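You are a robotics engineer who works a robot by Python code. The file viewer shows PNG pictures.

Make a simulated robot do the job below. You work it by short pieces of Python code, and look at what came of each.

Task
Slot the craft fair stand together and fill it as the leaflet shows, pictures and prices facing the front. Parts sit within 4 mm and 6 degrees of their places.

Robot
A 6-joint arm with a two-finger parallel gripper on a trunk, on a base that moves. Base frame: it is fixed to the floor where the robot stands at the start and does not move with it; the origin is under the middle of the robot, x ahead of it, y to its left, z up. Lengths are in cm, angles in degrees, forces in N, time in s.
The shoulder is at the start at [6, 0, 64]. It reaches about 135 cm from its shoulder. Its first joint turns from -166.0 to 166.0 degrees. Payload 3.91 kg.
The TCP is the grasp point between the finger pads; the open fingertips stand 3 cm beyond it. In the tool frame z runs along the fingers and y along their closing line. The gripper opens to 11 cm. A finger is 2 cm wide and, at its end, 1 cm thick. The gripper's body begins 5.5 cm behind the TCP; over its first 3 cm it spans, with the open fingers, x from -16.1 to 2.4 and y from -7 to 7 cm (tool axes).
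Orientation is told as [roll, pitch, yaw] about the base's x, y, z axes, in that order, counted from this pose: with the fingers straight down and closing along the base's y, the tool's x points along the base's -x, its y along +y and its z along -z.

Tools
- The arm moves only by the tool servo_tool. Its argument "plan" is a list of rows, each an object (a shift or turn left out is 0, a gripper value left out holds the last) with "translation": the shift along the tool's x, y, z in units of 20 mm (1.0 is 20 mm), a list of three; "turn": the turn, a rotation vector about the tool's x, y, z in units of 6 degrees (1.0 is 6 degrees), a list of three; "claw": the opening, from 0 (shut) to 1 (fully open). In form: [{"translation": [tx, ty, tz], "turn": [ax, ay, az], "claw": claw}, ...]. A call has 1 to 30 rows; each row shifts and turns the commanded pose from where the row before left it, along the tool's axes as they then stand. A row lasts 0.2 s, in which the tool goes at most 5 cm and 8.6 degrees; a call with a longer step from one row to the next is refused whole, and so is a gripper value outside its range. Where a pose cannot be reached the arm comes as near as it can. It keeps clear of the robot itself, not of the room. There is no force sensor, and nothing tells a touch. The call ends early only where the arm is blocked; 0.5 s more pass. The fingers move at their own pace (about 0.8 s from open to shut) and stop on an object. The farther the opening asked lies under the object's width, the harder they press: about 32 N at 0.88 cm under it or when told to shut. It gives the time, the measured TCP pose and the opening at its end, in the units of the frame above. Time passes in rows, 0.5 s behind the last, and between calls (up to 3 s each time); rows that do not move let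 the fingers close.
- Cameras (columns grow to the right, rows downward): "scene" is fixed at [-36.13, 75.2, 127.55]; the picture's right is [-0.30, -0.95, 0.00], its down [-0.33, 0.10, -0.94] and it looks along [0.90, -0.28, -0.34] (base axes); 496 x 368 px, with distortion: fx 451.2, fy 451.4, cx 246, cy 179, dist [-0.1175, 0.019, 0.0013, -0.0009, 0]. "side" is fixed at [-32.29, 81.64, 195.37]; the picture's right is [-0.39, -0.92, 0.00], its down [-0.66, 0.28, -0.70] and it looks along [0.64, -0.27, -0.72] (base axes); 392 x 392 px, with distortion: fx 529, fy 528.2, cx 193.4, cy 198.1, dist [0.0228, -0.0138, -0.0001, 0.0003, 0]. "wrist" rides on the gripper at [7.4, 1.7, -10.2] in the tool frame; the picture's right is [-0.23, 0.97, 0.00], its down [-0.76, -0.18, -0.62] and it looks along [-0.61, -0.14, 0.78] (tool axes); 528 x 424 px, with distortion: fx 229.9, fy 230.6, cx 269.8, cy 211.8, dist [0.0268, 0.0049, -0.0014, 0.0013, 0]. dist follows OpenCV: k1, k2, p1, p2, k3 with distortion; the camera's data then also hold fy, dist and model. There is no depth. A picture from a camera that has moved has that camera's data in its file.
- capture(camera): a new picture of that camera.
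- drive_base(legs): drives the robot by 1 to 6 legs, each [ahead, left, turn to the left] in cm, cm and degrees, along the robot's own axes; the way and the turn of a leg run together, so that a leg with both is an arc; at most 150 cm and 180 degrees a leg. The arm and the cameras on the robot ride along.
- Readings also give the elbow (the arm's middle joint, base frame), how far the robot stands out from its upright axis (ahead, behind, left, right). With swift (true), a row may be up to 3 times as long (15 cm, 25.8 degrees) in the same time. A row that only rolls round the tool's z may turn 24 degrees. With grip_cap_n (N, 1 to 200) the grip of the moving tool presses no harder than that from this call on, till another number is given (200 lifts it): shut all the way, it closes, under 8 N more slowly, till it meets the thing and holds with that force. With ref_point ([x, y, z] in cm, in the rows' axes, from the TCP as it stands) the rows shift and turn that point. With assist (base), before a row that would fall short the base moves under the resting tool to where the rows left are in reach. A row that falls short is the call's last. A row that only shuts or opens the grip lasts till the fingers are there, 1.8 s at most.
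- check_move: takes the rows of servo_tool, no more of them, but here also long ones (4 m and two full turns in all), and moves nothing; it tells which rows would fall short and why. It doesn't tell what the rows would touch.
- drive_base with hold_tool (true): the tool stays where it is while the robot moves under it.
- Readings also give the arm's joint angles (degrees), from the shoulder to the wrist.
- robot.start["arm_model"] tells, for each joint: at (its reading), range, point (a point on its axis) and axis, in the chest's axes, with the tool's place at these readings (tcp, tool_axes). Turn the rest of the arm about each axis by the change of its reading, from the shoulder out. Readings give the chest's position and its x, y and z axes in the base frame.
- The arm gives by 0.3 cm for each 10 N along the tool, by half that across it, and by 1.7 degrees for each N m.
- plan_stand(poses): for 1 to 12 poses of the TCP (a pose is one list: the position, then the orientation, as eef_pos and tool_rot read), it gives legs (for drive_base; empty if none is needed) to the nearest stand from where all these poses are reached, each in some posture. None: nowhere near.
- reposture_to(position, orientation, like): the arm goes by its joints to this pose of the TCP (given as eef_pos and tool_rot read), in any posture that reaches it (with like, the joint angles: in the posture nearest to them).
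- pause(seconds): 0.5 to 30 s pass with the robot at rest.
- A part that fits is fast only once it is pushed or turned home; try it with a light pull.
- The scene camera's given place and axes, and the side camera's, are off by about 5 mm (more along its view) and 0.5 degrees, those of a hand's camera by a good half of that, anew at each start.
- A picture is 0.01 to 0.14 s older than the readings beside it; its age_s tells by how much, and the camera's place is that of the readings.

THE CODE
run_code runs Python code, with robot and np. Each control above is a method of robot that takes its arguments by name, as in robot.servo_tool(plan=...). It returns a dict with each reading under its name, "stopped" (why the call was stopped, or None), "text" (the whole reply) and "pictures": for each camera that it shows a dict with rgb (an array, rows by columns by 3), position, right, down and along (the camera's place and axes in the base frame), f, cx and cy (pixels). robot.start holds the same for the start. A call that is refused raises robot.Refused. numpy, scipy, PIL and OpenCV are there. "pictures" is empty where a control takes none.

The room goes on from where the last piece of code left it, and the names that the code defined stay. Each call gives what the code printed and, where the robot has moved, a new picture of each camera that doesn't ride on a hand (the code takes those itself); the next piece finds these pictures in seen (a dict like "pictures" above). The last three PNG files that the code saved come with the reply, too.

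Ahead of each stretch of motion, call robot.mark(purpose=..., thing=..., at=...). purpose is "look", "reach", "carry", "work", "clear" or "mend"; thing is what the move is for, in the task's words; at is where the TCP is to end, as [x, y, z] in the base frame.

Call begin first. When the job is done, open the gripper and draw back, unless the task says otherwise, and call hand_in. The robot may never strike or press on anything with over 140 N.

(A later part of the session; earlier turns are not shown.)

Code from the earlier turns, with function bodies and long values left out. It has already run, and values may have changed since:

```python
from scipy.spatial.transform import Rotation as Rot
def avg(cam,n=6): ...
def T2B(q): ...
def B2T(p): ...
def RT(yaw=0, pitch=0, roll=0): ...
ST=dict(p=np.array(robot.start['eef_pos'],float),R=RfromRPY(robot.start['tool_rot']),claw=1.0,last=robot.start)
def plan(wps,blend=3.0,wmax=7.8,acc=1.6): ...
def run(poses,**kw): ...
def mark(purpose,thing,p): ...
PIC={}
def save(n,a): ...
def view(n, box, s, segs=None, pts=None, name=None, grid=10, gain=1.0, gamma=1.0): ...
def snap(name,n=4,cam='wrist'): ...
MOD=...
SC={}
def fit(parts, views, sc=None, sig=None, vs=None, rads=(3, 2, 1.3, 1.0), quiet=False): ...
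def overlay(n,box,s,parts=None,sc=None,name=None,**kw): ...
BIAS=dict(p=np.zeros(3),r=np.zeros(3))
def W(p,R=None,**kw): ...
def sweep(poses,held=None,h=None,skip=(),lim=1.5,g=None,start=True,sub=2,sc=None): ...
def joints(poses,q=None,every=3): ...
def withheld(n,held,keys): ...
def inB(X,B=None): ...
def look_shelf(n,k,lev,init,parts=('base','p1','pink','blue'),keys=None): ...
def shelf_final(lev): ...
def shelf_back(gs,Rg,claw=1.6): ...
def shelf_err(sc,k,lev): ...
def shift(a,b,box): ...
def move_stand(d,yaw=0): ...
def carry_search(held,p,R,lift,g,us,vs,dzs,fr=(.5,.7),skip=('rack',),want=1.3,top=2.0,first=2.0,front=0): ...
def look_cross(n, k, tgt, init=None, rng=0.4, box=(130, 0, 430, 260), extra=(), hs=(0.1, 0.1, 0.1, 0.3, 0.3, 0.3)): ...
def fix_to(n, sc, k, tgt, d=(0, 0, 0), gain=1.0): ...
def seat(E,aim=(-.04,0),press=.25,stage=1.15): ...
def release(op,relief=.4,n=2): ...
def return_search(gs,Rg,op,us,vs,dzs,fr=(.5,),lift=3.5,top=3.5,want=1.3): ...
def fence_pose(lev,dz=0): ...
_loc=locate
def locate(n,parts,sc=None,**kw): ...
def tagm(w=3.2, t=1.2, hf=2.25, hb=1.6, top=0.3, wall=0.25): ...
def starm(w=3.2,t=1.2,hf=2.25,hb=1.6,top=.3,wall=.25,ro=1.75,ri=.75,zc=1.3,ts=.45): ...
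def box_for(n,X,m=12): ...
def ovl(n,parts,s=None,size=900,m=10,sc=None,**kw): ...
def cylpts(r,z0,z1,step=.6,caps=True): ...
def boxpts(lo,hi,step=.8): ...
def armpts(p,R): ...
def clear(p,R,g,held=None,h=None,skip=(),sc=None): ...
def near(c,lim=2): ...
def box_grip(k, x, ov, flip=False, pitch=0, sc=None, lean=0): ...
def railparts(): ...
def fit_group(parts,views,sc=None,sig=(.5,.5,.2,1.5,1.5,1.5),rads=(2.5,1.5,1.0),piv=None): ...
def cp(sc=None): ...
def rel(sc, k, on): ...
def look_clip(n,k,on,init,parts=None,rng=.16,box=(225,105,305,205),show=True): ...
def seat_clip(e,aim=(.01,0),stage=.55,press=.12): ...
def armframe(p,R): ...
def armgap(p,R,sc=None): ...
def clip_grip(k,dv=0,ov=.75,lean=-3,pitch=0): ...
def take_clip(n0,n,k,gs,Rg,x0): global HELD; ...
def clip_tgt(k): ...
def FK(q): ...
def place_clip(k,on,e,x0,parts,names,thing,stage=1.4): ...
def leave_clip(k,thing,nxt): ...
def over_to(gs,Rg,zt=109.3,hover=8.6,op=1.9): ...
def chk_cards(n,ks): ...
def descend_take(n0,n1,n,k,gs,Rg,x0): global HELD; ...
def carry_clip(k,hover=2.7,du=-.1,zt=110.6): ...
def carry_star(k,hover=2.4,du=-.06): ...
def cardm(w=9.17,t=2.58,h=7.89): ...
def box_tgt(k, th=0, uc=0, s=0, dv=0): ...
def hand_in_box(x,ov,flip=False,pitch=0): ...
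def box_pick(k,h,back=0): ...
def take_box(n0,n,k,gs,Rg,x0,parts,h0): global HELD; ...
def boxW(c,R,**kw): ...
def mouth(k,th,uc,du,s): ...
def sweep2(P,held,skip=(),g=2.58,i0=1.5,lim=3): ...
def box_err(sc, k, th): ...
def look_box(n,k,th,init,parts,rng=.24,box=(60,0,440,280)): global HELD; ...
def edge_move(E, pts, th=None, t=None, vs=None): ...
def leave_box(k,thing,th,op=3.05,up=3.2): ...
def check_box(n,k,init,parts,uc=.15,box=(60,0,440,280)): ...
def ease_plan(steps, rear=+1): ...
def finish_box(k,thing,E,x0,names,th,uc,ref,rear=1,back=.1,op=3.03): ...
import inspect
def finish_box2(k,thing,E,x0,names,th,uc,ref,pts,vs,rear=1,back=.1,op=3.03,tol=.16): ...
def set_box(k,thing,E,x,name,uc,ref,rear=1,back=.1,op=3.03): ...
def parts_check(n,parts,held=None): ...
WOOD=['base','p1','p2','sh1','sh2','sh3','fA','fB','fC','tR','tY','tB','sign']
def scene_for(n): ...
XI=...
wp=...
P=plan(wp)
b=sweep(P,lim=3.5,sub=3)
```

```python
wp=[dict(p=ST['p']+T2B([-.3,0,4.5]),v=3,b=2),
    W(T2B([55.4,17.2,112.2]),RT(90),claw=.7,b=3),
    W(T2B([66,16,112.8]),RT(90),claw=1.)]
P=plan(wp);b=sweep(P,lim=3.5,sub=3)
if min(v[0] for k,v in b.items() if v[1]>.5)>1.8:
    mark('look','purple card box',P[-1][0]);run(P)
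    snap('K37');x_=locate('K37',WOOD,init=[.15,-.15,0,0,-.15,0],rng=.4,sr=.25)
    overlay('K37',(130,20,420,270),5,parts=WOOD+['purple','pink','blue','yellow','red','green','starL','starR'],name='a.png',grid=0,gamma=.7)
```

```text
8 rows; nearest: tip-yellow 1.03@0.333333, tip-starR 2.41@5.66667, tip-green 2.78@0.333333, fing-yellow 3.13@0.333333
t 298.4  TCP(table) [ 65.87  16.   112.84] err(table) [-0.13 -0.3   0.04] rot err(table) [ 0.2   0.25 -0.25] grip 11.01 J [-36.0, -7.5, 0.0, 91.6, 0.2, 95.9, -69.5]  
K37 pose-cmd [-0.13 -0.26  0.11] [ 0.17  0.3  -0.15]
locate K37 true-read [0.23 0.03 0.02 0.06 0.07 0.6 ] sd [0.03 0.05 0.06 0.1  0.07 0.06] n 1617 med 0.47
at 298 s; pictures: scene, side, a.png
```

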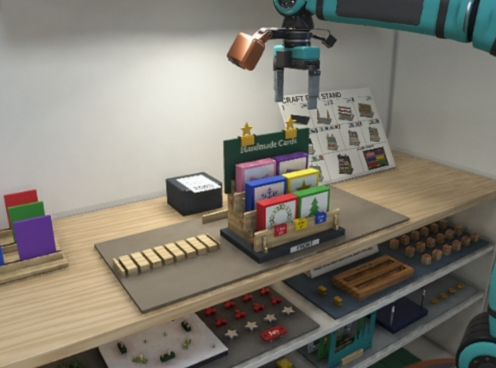

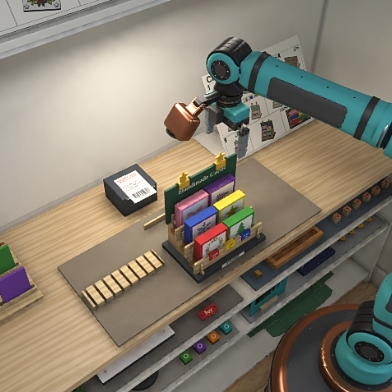

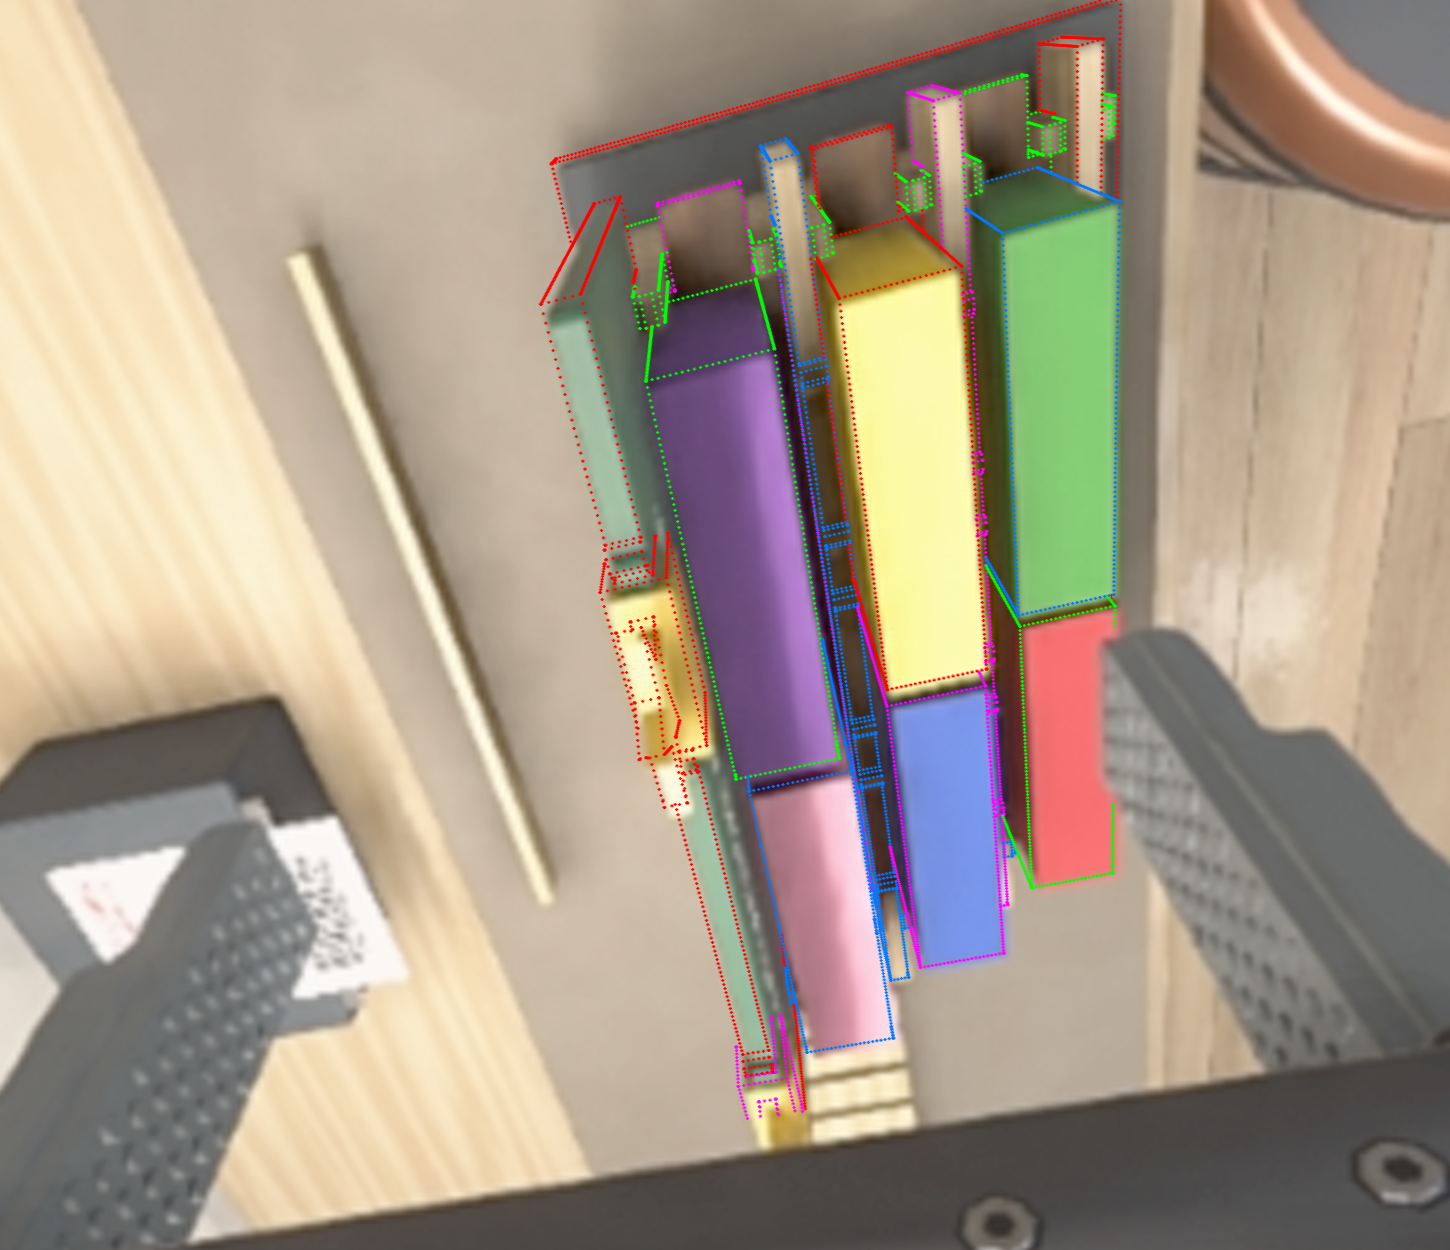

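```python
for parts in (['p1','sh1','sh2','sh3','fA','fB','fC','base'],['p1','sh1','sh2','sh3','fA','fB','fC','pink','blue','yellow','red','green']):
    x_=locate('K37',parts,init=[.2,0,0,0,0,0],rng=.24,sr=.2,rads=(2.5,1.5,1,1))
    for k in ('purple','pink','yellow','blue','green','red'):
        s2={q:list(v) for q,v in SC.items()};fit([k],['K37'],sc=s2,sig={k:[.15,.2,.1,.02,.02,1.]},rads=(2.5,1.5,1),quiet=True);E,t=box_err(s2,k,0)
        print('   ',k,'u(left,right)',E[:,0],'v %.2f z %.2f'%(E[0,1],E[0,2]))
    for k in ('fA','fB','sh1','sign'):
        s2={q:list(v) for q,v in SC.items()};fit([k],['K37'],sc=s2,sig={k:[.15,.15,.1,.3,.2,.3]},rads=(2.5,1.5,1),quiet=True);print('   ',k,inB(s2[k][1])-inB(SC[k][1]),B2T(np.degrees(Rot.from_matrix(s2[k][2]@SC[k][2].T).as_rotvec())))
a=view('K37',(230,35,330,200),8,grid=0,gamma=.6)
b=overlay('K37',(230,35,330,200),8,parts=['purple','fA','sh1','p1','pink','yellow','sign'],grid=0,gamma=.6)
save('a.png',np.hstack([a,b]))
```

```text
locate K37 true-read [ 0.12  0.11  0.02 -0.06 -0.15  0.68] sd [0.05 0.06 0.07 0.13 0.12 0.06] n 1302 med 0.45
    purple u(left,right) [0.12 0.22] v 0.15 z 0.07
    pink u(left,right) [-0.27 -0.08] v 0.13 z 0.04
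    yellow u(left,right) [0.03 0.13] v 0.11 z 0.13
    blue u(left,right) [ 0.03 -0.03] v 0.12 z 0.04
    green u(left,right) [-0.03  0.06] v 0.18 z 0.05
    red u(left,right) [-0.19 -0.12] v 0.05 z 0.00
    fA [0.   0.14 0.04] [-0.06  0.24 -0.04]
    fB [ 0.06  0.05 -0.01] [-0.02 -0.08 -0.26]
    sh1 [-0.05 -0.02  0.02] [0.01 0.   0.03]
    sign [-0.1   0.   -0.07] [-0.08 -0.23  0.45]
locate K37 true-read [ 0.21 -0.14 -0.11  0.22  0.02  0.15] sd [0.04 0.04 0.03 0.08 0.09 0.05] n 2007 med 0.36
    purple u(left,right) [0.17 0.26] v -0.01 z 0.04
    pink u(left,right) [-0.08  0.03] v -0.04 z -0.00
    yellow u(left,right) [0.11 0.16] v -0.01 z 0.10
    blue u(left,right) [0.21 0.06] v 0.00 z 0.02
    green u(left,right) [0.06 0.09] v 0.12 z 0.03
    red u(left,right) [-0.02 -0.02] v -0.01 z -0.01
    fA [0.08 0.02 0.02] [-0.05  0.3  -0.5 ]
    fB [ 0.14  0.   -0.01] [-0.05 -0.02 -0.65]
    sh1 [-0.02 -0.14  0.01] [ 0.01  0.01 -0.1 ]
    sign [-0.02  0.03  0.04] [ 0.02 -0.19 -0.05]
at 298 s; pictures: a.png
```

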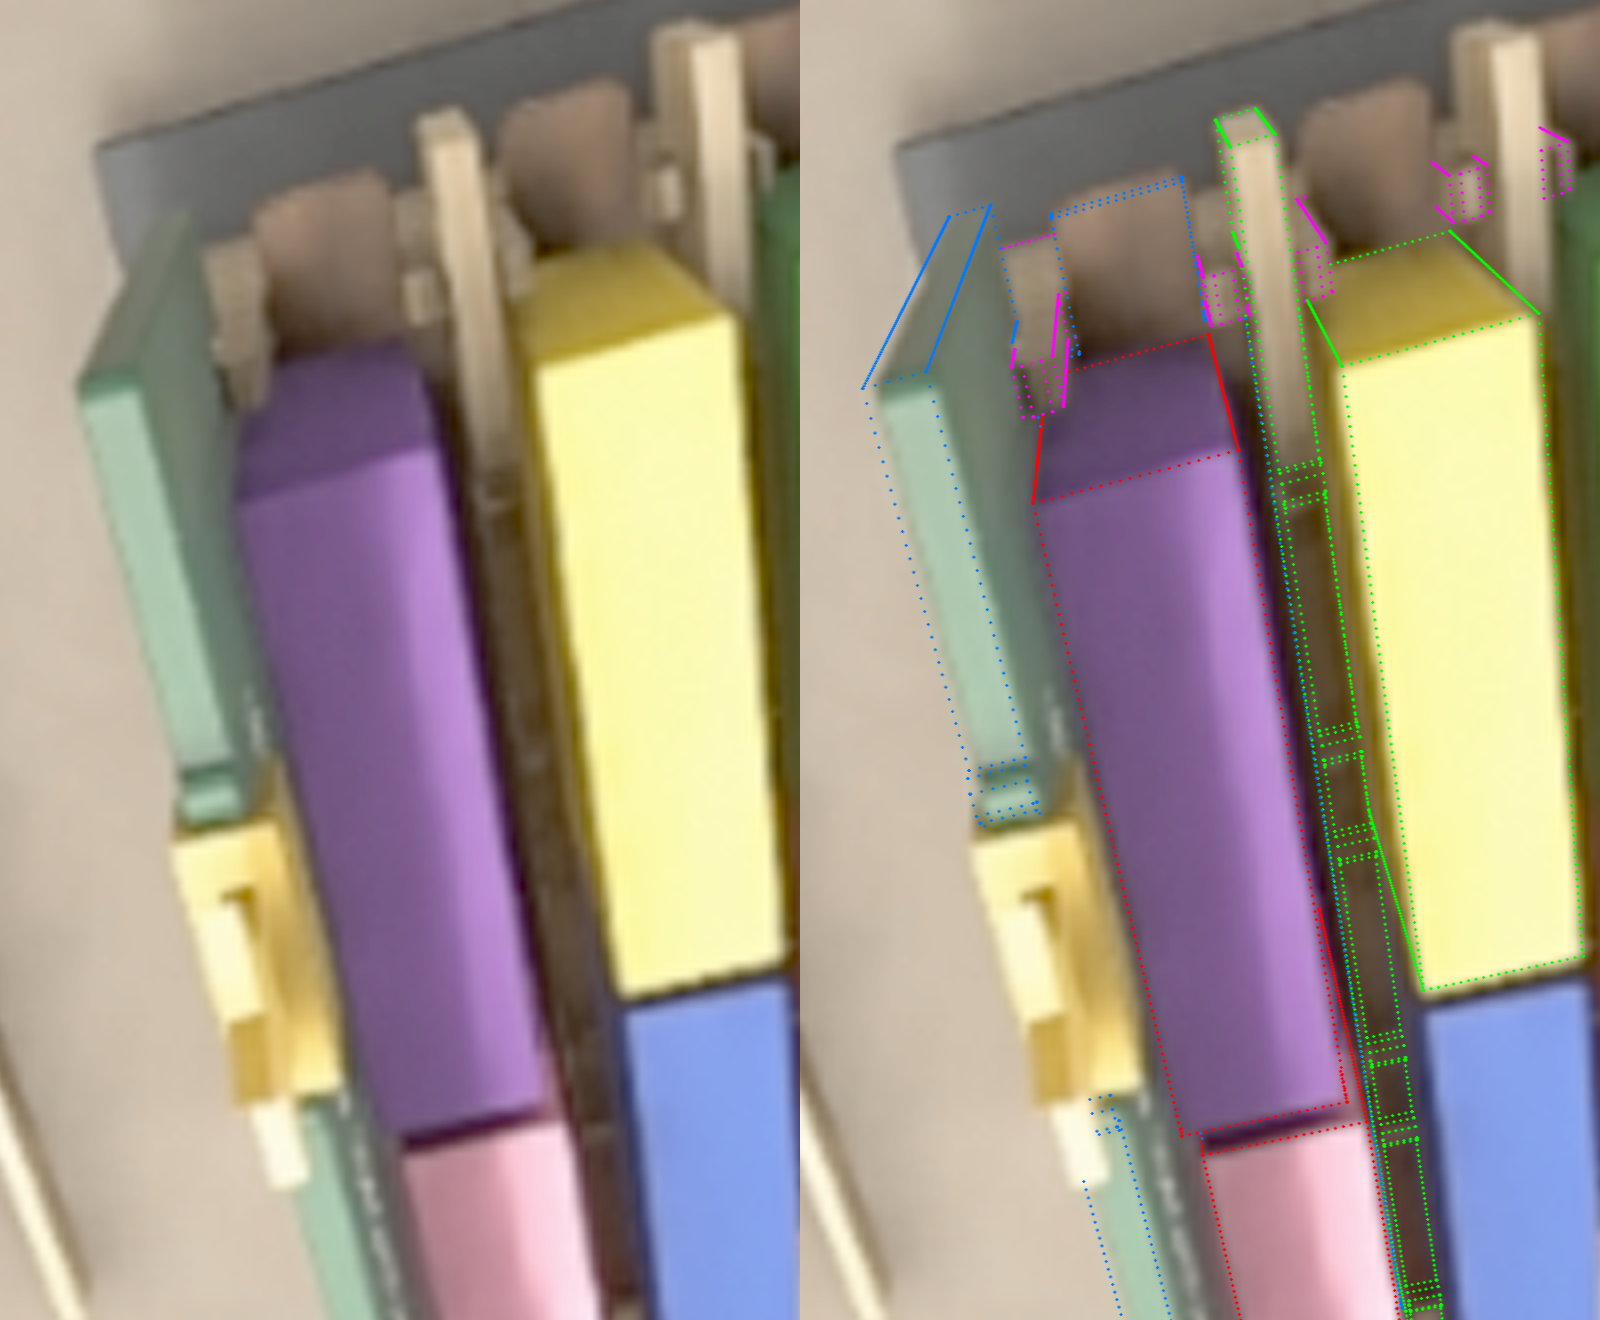

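```python
wp=[W(T2B([44,8,114]),RT(90),claw=1.)]
P=plan(wp);b=sweep(P,lim=4,sub=3);joints(P)
if min([v[0] for v in b.values()]+[9])>1.8:
    mark('clear','craft fair stand',P[-1][0]);run(P)
PIC['S_']=avg('scene');PIC['D_']=avg('side');snap('K38')
allp=[k for k in SC if k not in('rack','rail')]
save('a.png',np.hstack([view('S_',(205,110,355,275),6,grid=0,gamma=.8),overlay('S_',(205,110,355,275),6,parts=allp,grid=0,gamma=.8)]))
save('b.png',np.hstack([view('D_',(145,140,285,295),6,grid=0,gamma=.8),overlay('D_',(145,140,285,295),6,parts=allp,grid=0,gamma=.8)]))
view('K38',(0,0,528,424),3,grid=0,gamma=.8,name='c.png');
```

```text
8 rows; nearest: tip-starR 3.29@2
J min [-37. -29.   0.  92.  -0.  96. -70.] max [-36.  -8.   0. 106.   0. 103. -69.] step [0. 4. 0. 3. 0. 1. 0.] end [-37. -29.   0. 106.  -0. 103. -69.]
t 301.1  TCP(table) [ 43.97   8.09 113.96] err(table) [-0.03 -0.21 -0.04] rot err(table) [ 0.2   0.05 -0.15] grip 11.01 J [-36.2, -29.0, 0.0, 106.4, 0.2, 102.6, -69.2]  
K38 pose-cmd [ 0.01 -0.18 -0.02] [ 0.19  0.07 -0.07]
at 301 s; pictures: scene, side, a.png, b.png, c.png
```

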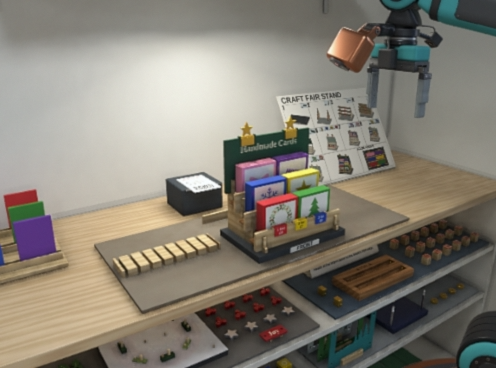

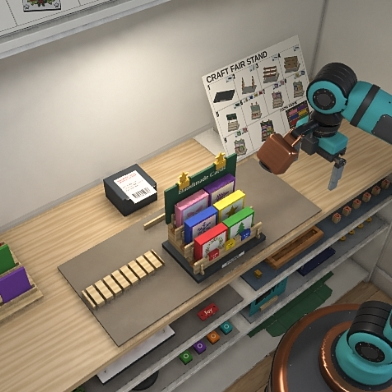

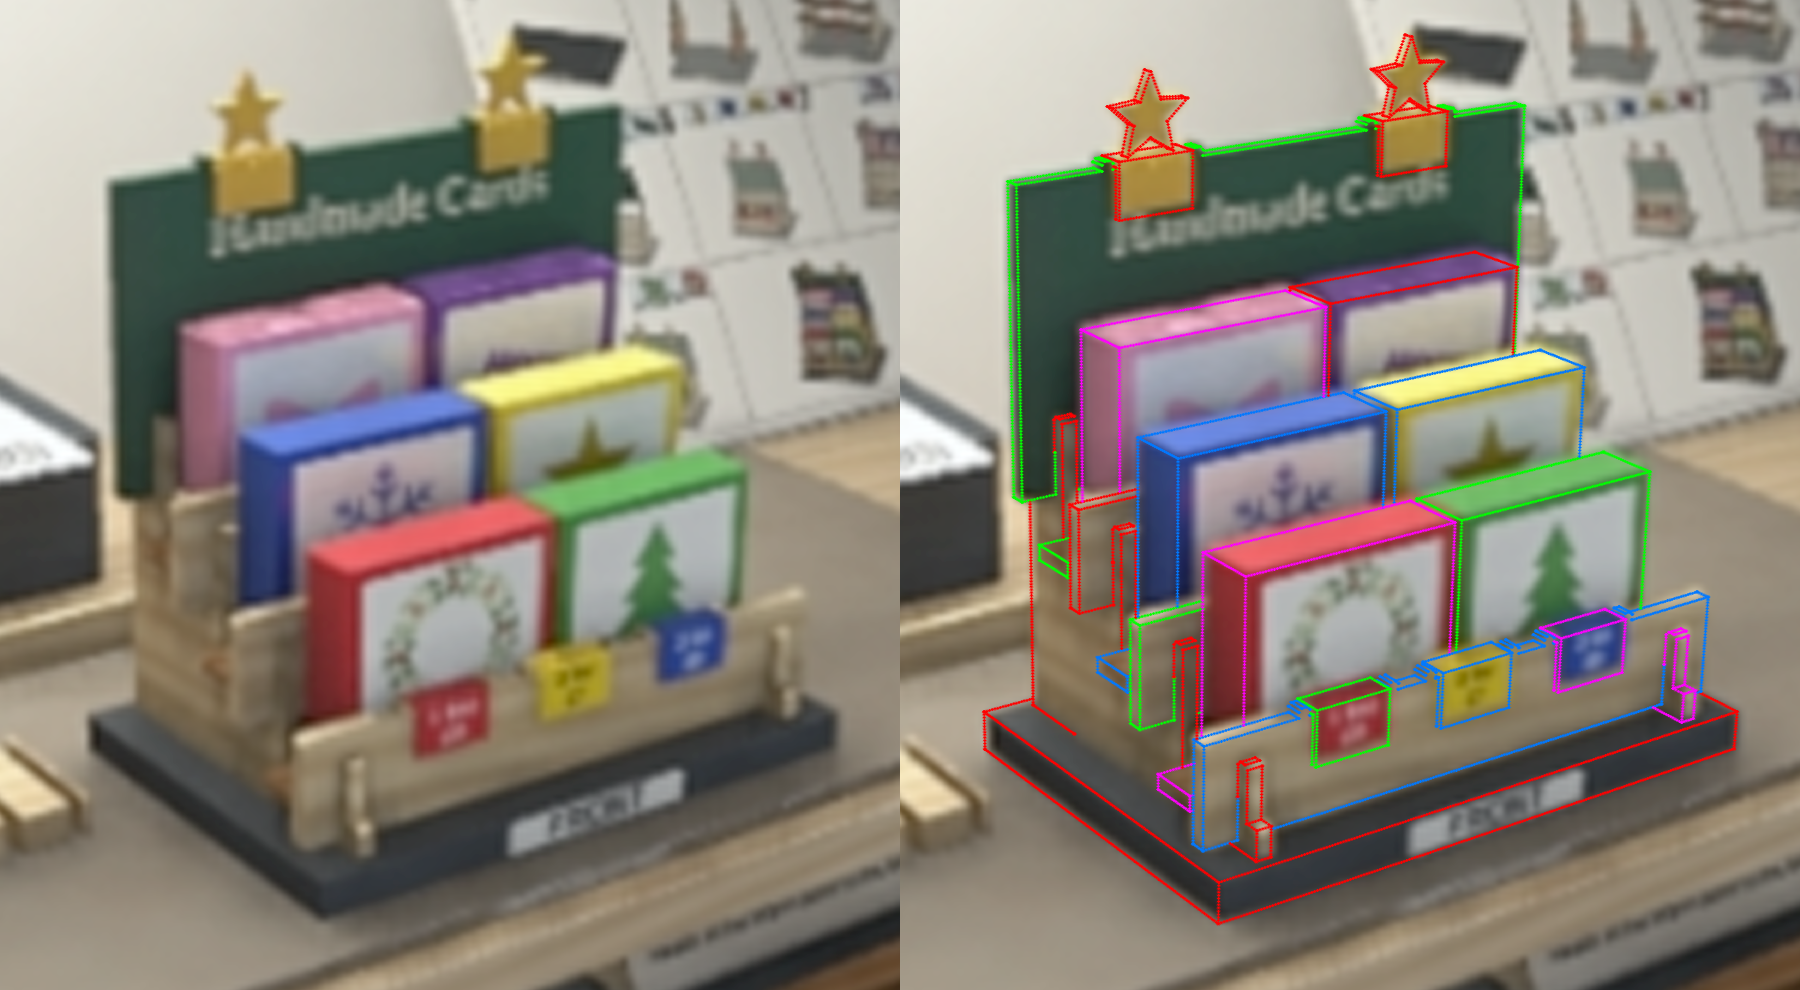

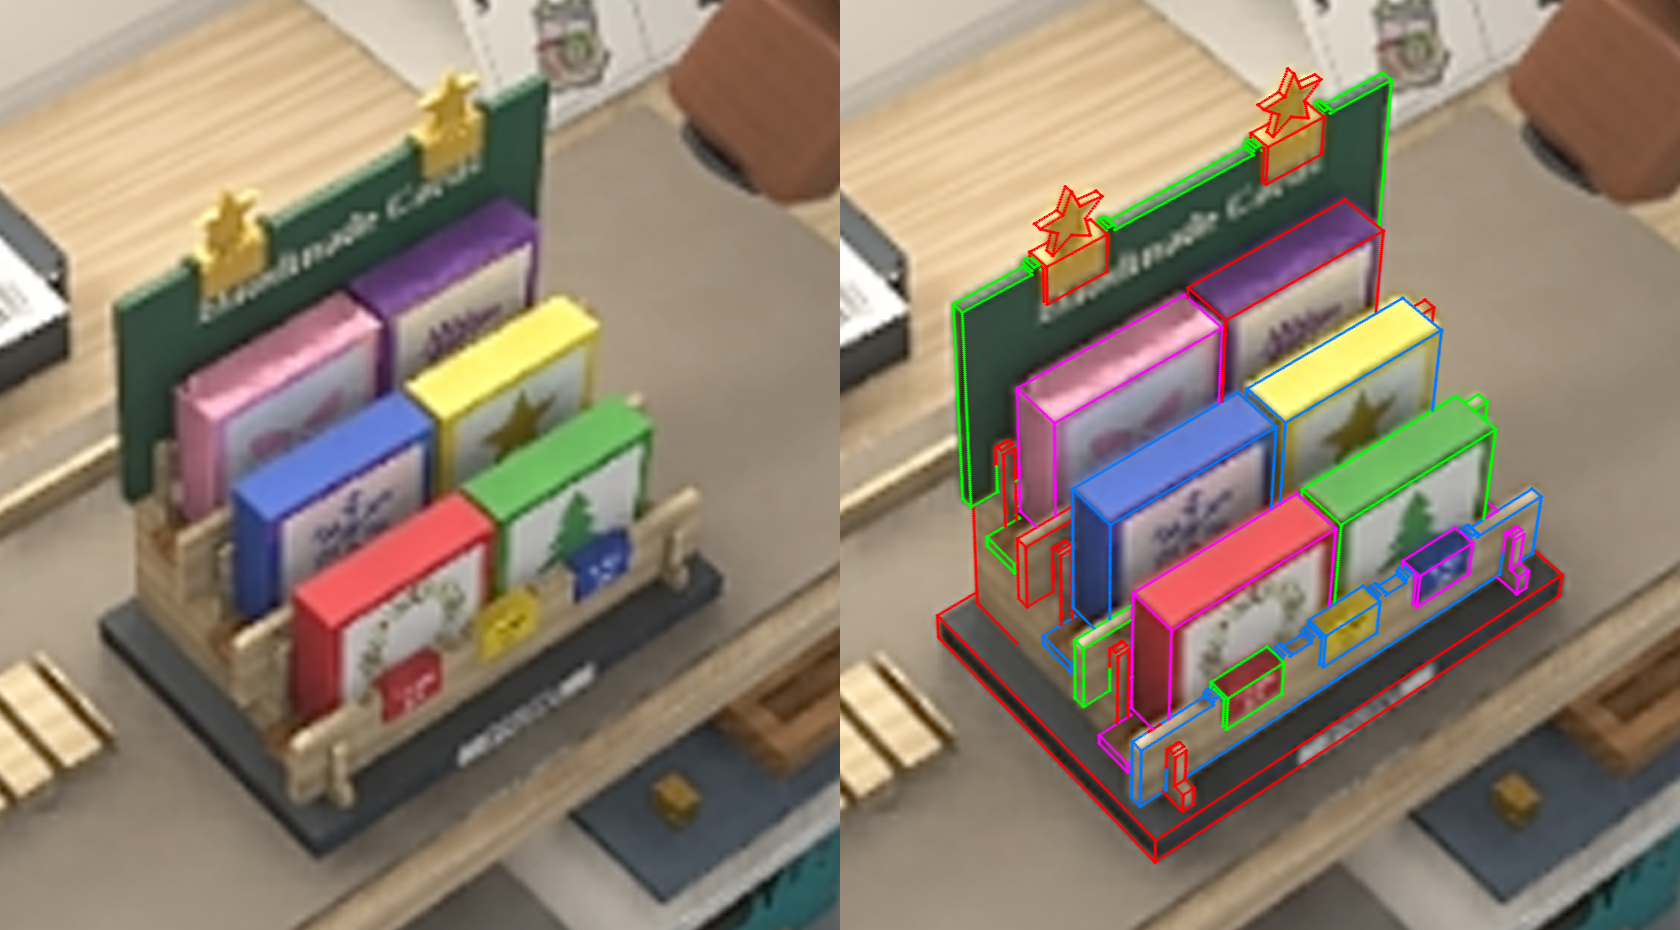

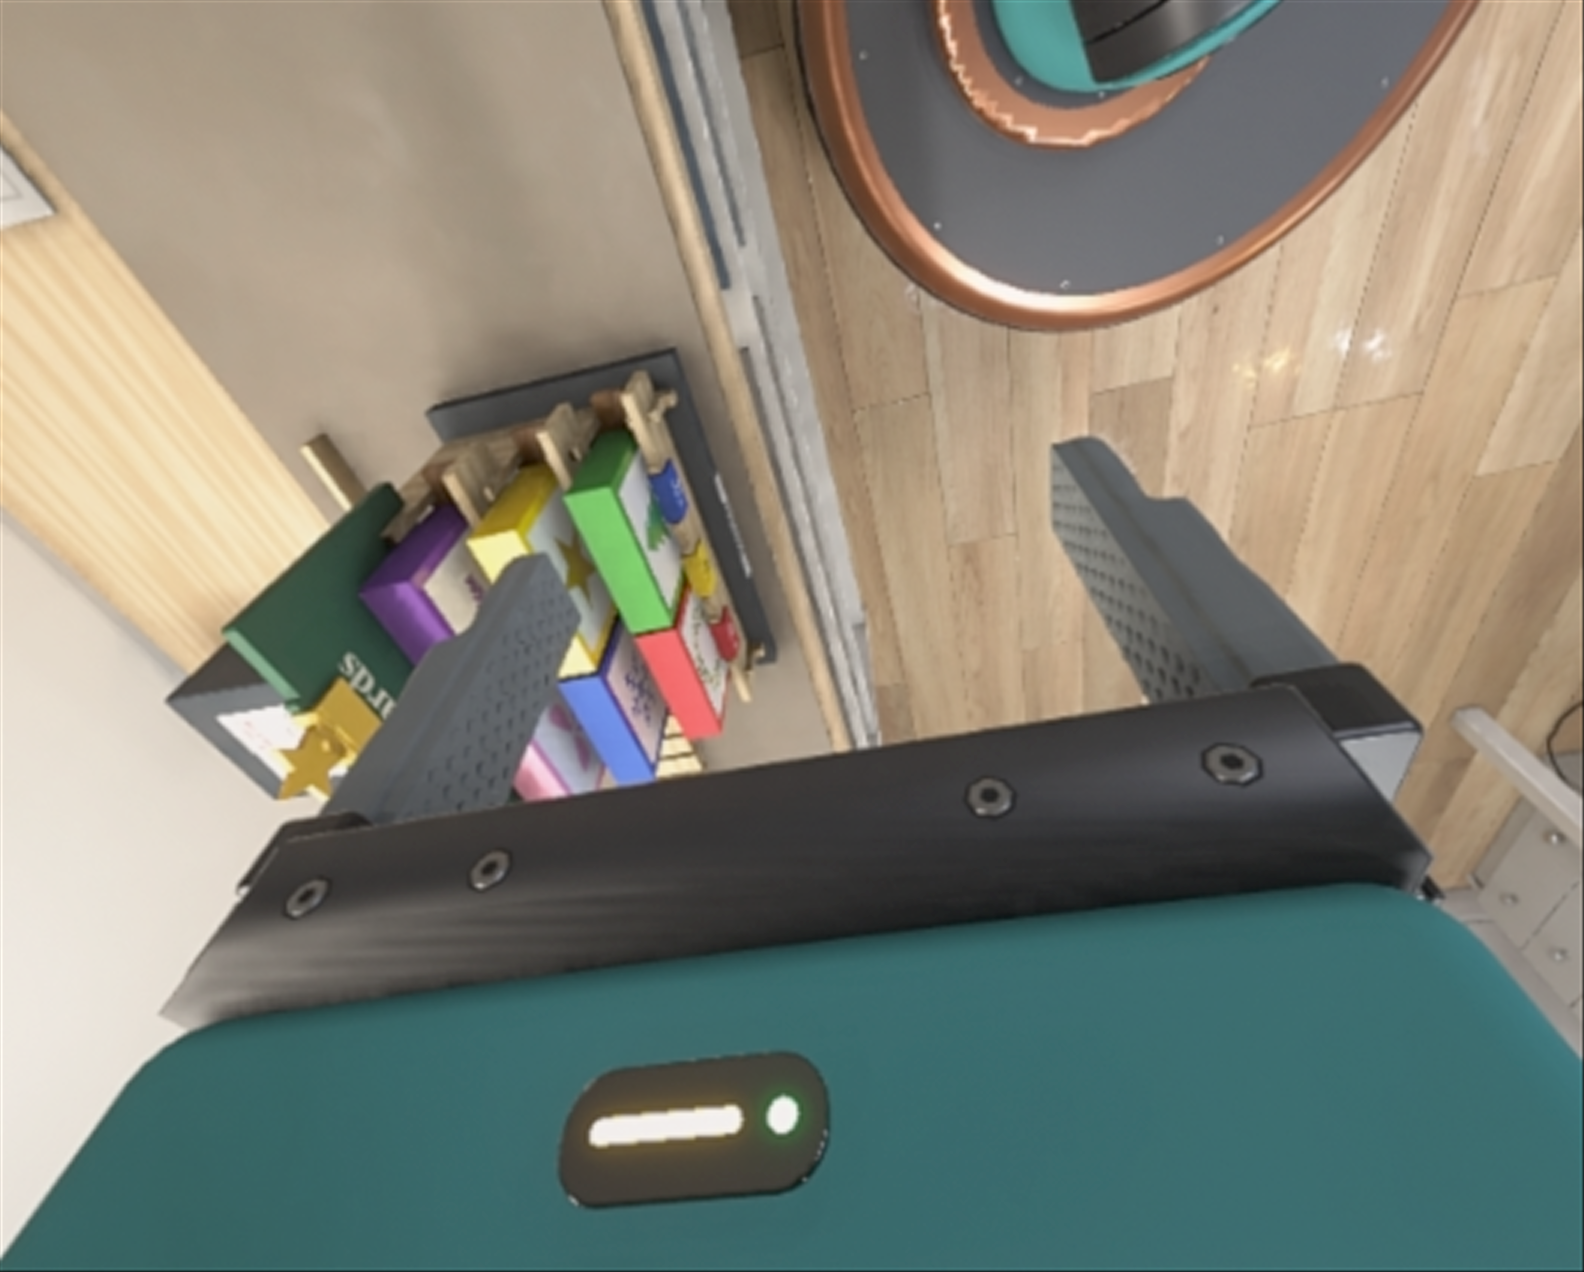

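```python
x_=locate('K38',['base','p1','sh3','fA','fB','fC','sign','green','red','yellow'],init=[.15,0,0,0,0,0],rng=.4,sr=.25)
for k in ['tR','tY','tB','starL','starR','sign','fC','fB','fA']:
    s2={q:list(v) for q,v in SC.items()};fit([k],['S_','D_','K38','K36'],sc=s2,sig={k:[.2,.1,.2,1,1.5,1]},rads=(2.5,1.5,1),quiet=True)
    print(k,(inB(s2[k][1])-inB(SC[k][1])).round(2),B2T(np.degrees(Rot.from_matrix(s2[k][2]@SC[k][2].T).as_rotvec())).round(1))
save('a.png',np.hstack([view('S_',(270,80,405,190),8,grid=0),view('S_',(215,120,325,230),8,grid=0)]))
```

```text
locate K38 true-read [-0.16 -0.21 -0.02 -0.05 -0.46  0.02] sd [0.07 0.06 0.04 0.09 0.14 0.08] n 1835 med 0.26
tR [ 0.01 -0.01  0.03] [ 0.4 -0.3 -0. ]
tY [-0.   -0.   -0.03] [ 0.6 -0.1 -0.2]
tB [-0.01  0.01  0.1 ] [ 0.7 -0.2  0.1]
starL [ 0.02  0.07 -0.  ] [ 0.1  0.  -0.2]
starR [-0.09  0.1   0.05] [ 0.1 -1.  -0.3]
sign [-0.01  0.03  0.04] [ 0.3  0.1 -0. ]
fC [ 0.03  0.03 -0.03] [-0.4  0.3 -0.1]
fB [-0.08  0.   -0.06] [0.3 0.7 0.4]
fA [-0.01 -0.03  0.1 ] [-0.3  0.6 -0.4]
at 301 s; pictures: a.png
```

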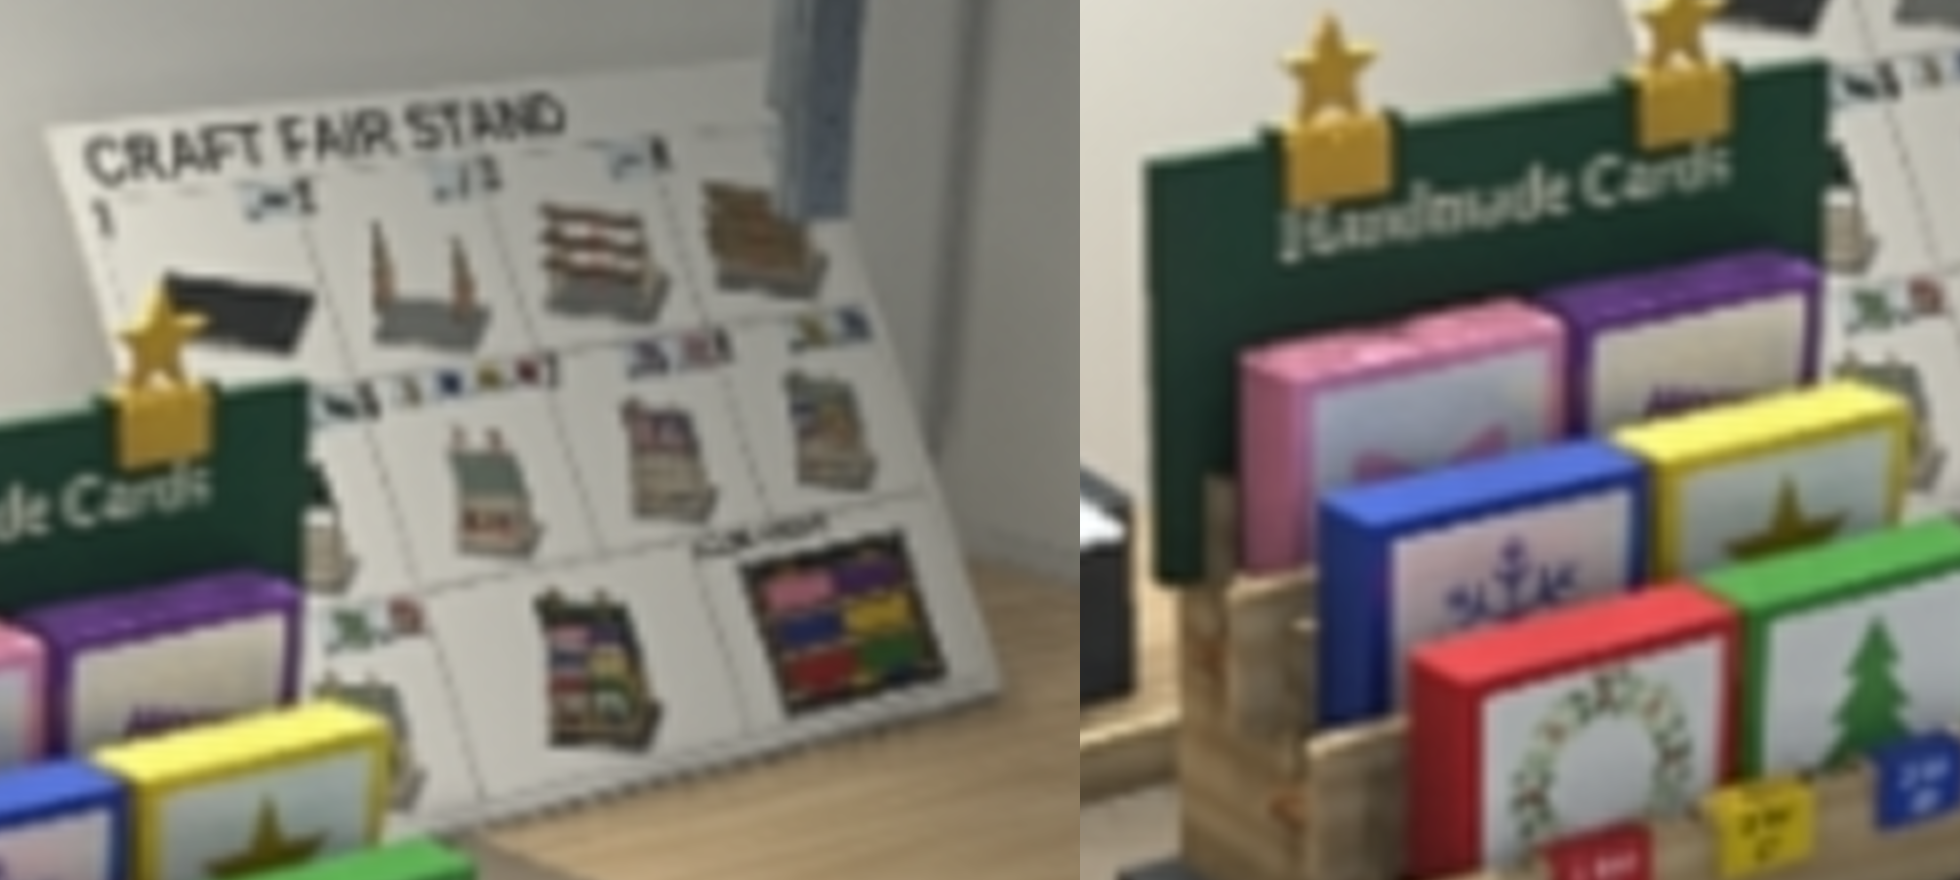

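Request:
hand_in()

```text
Handed in.
```

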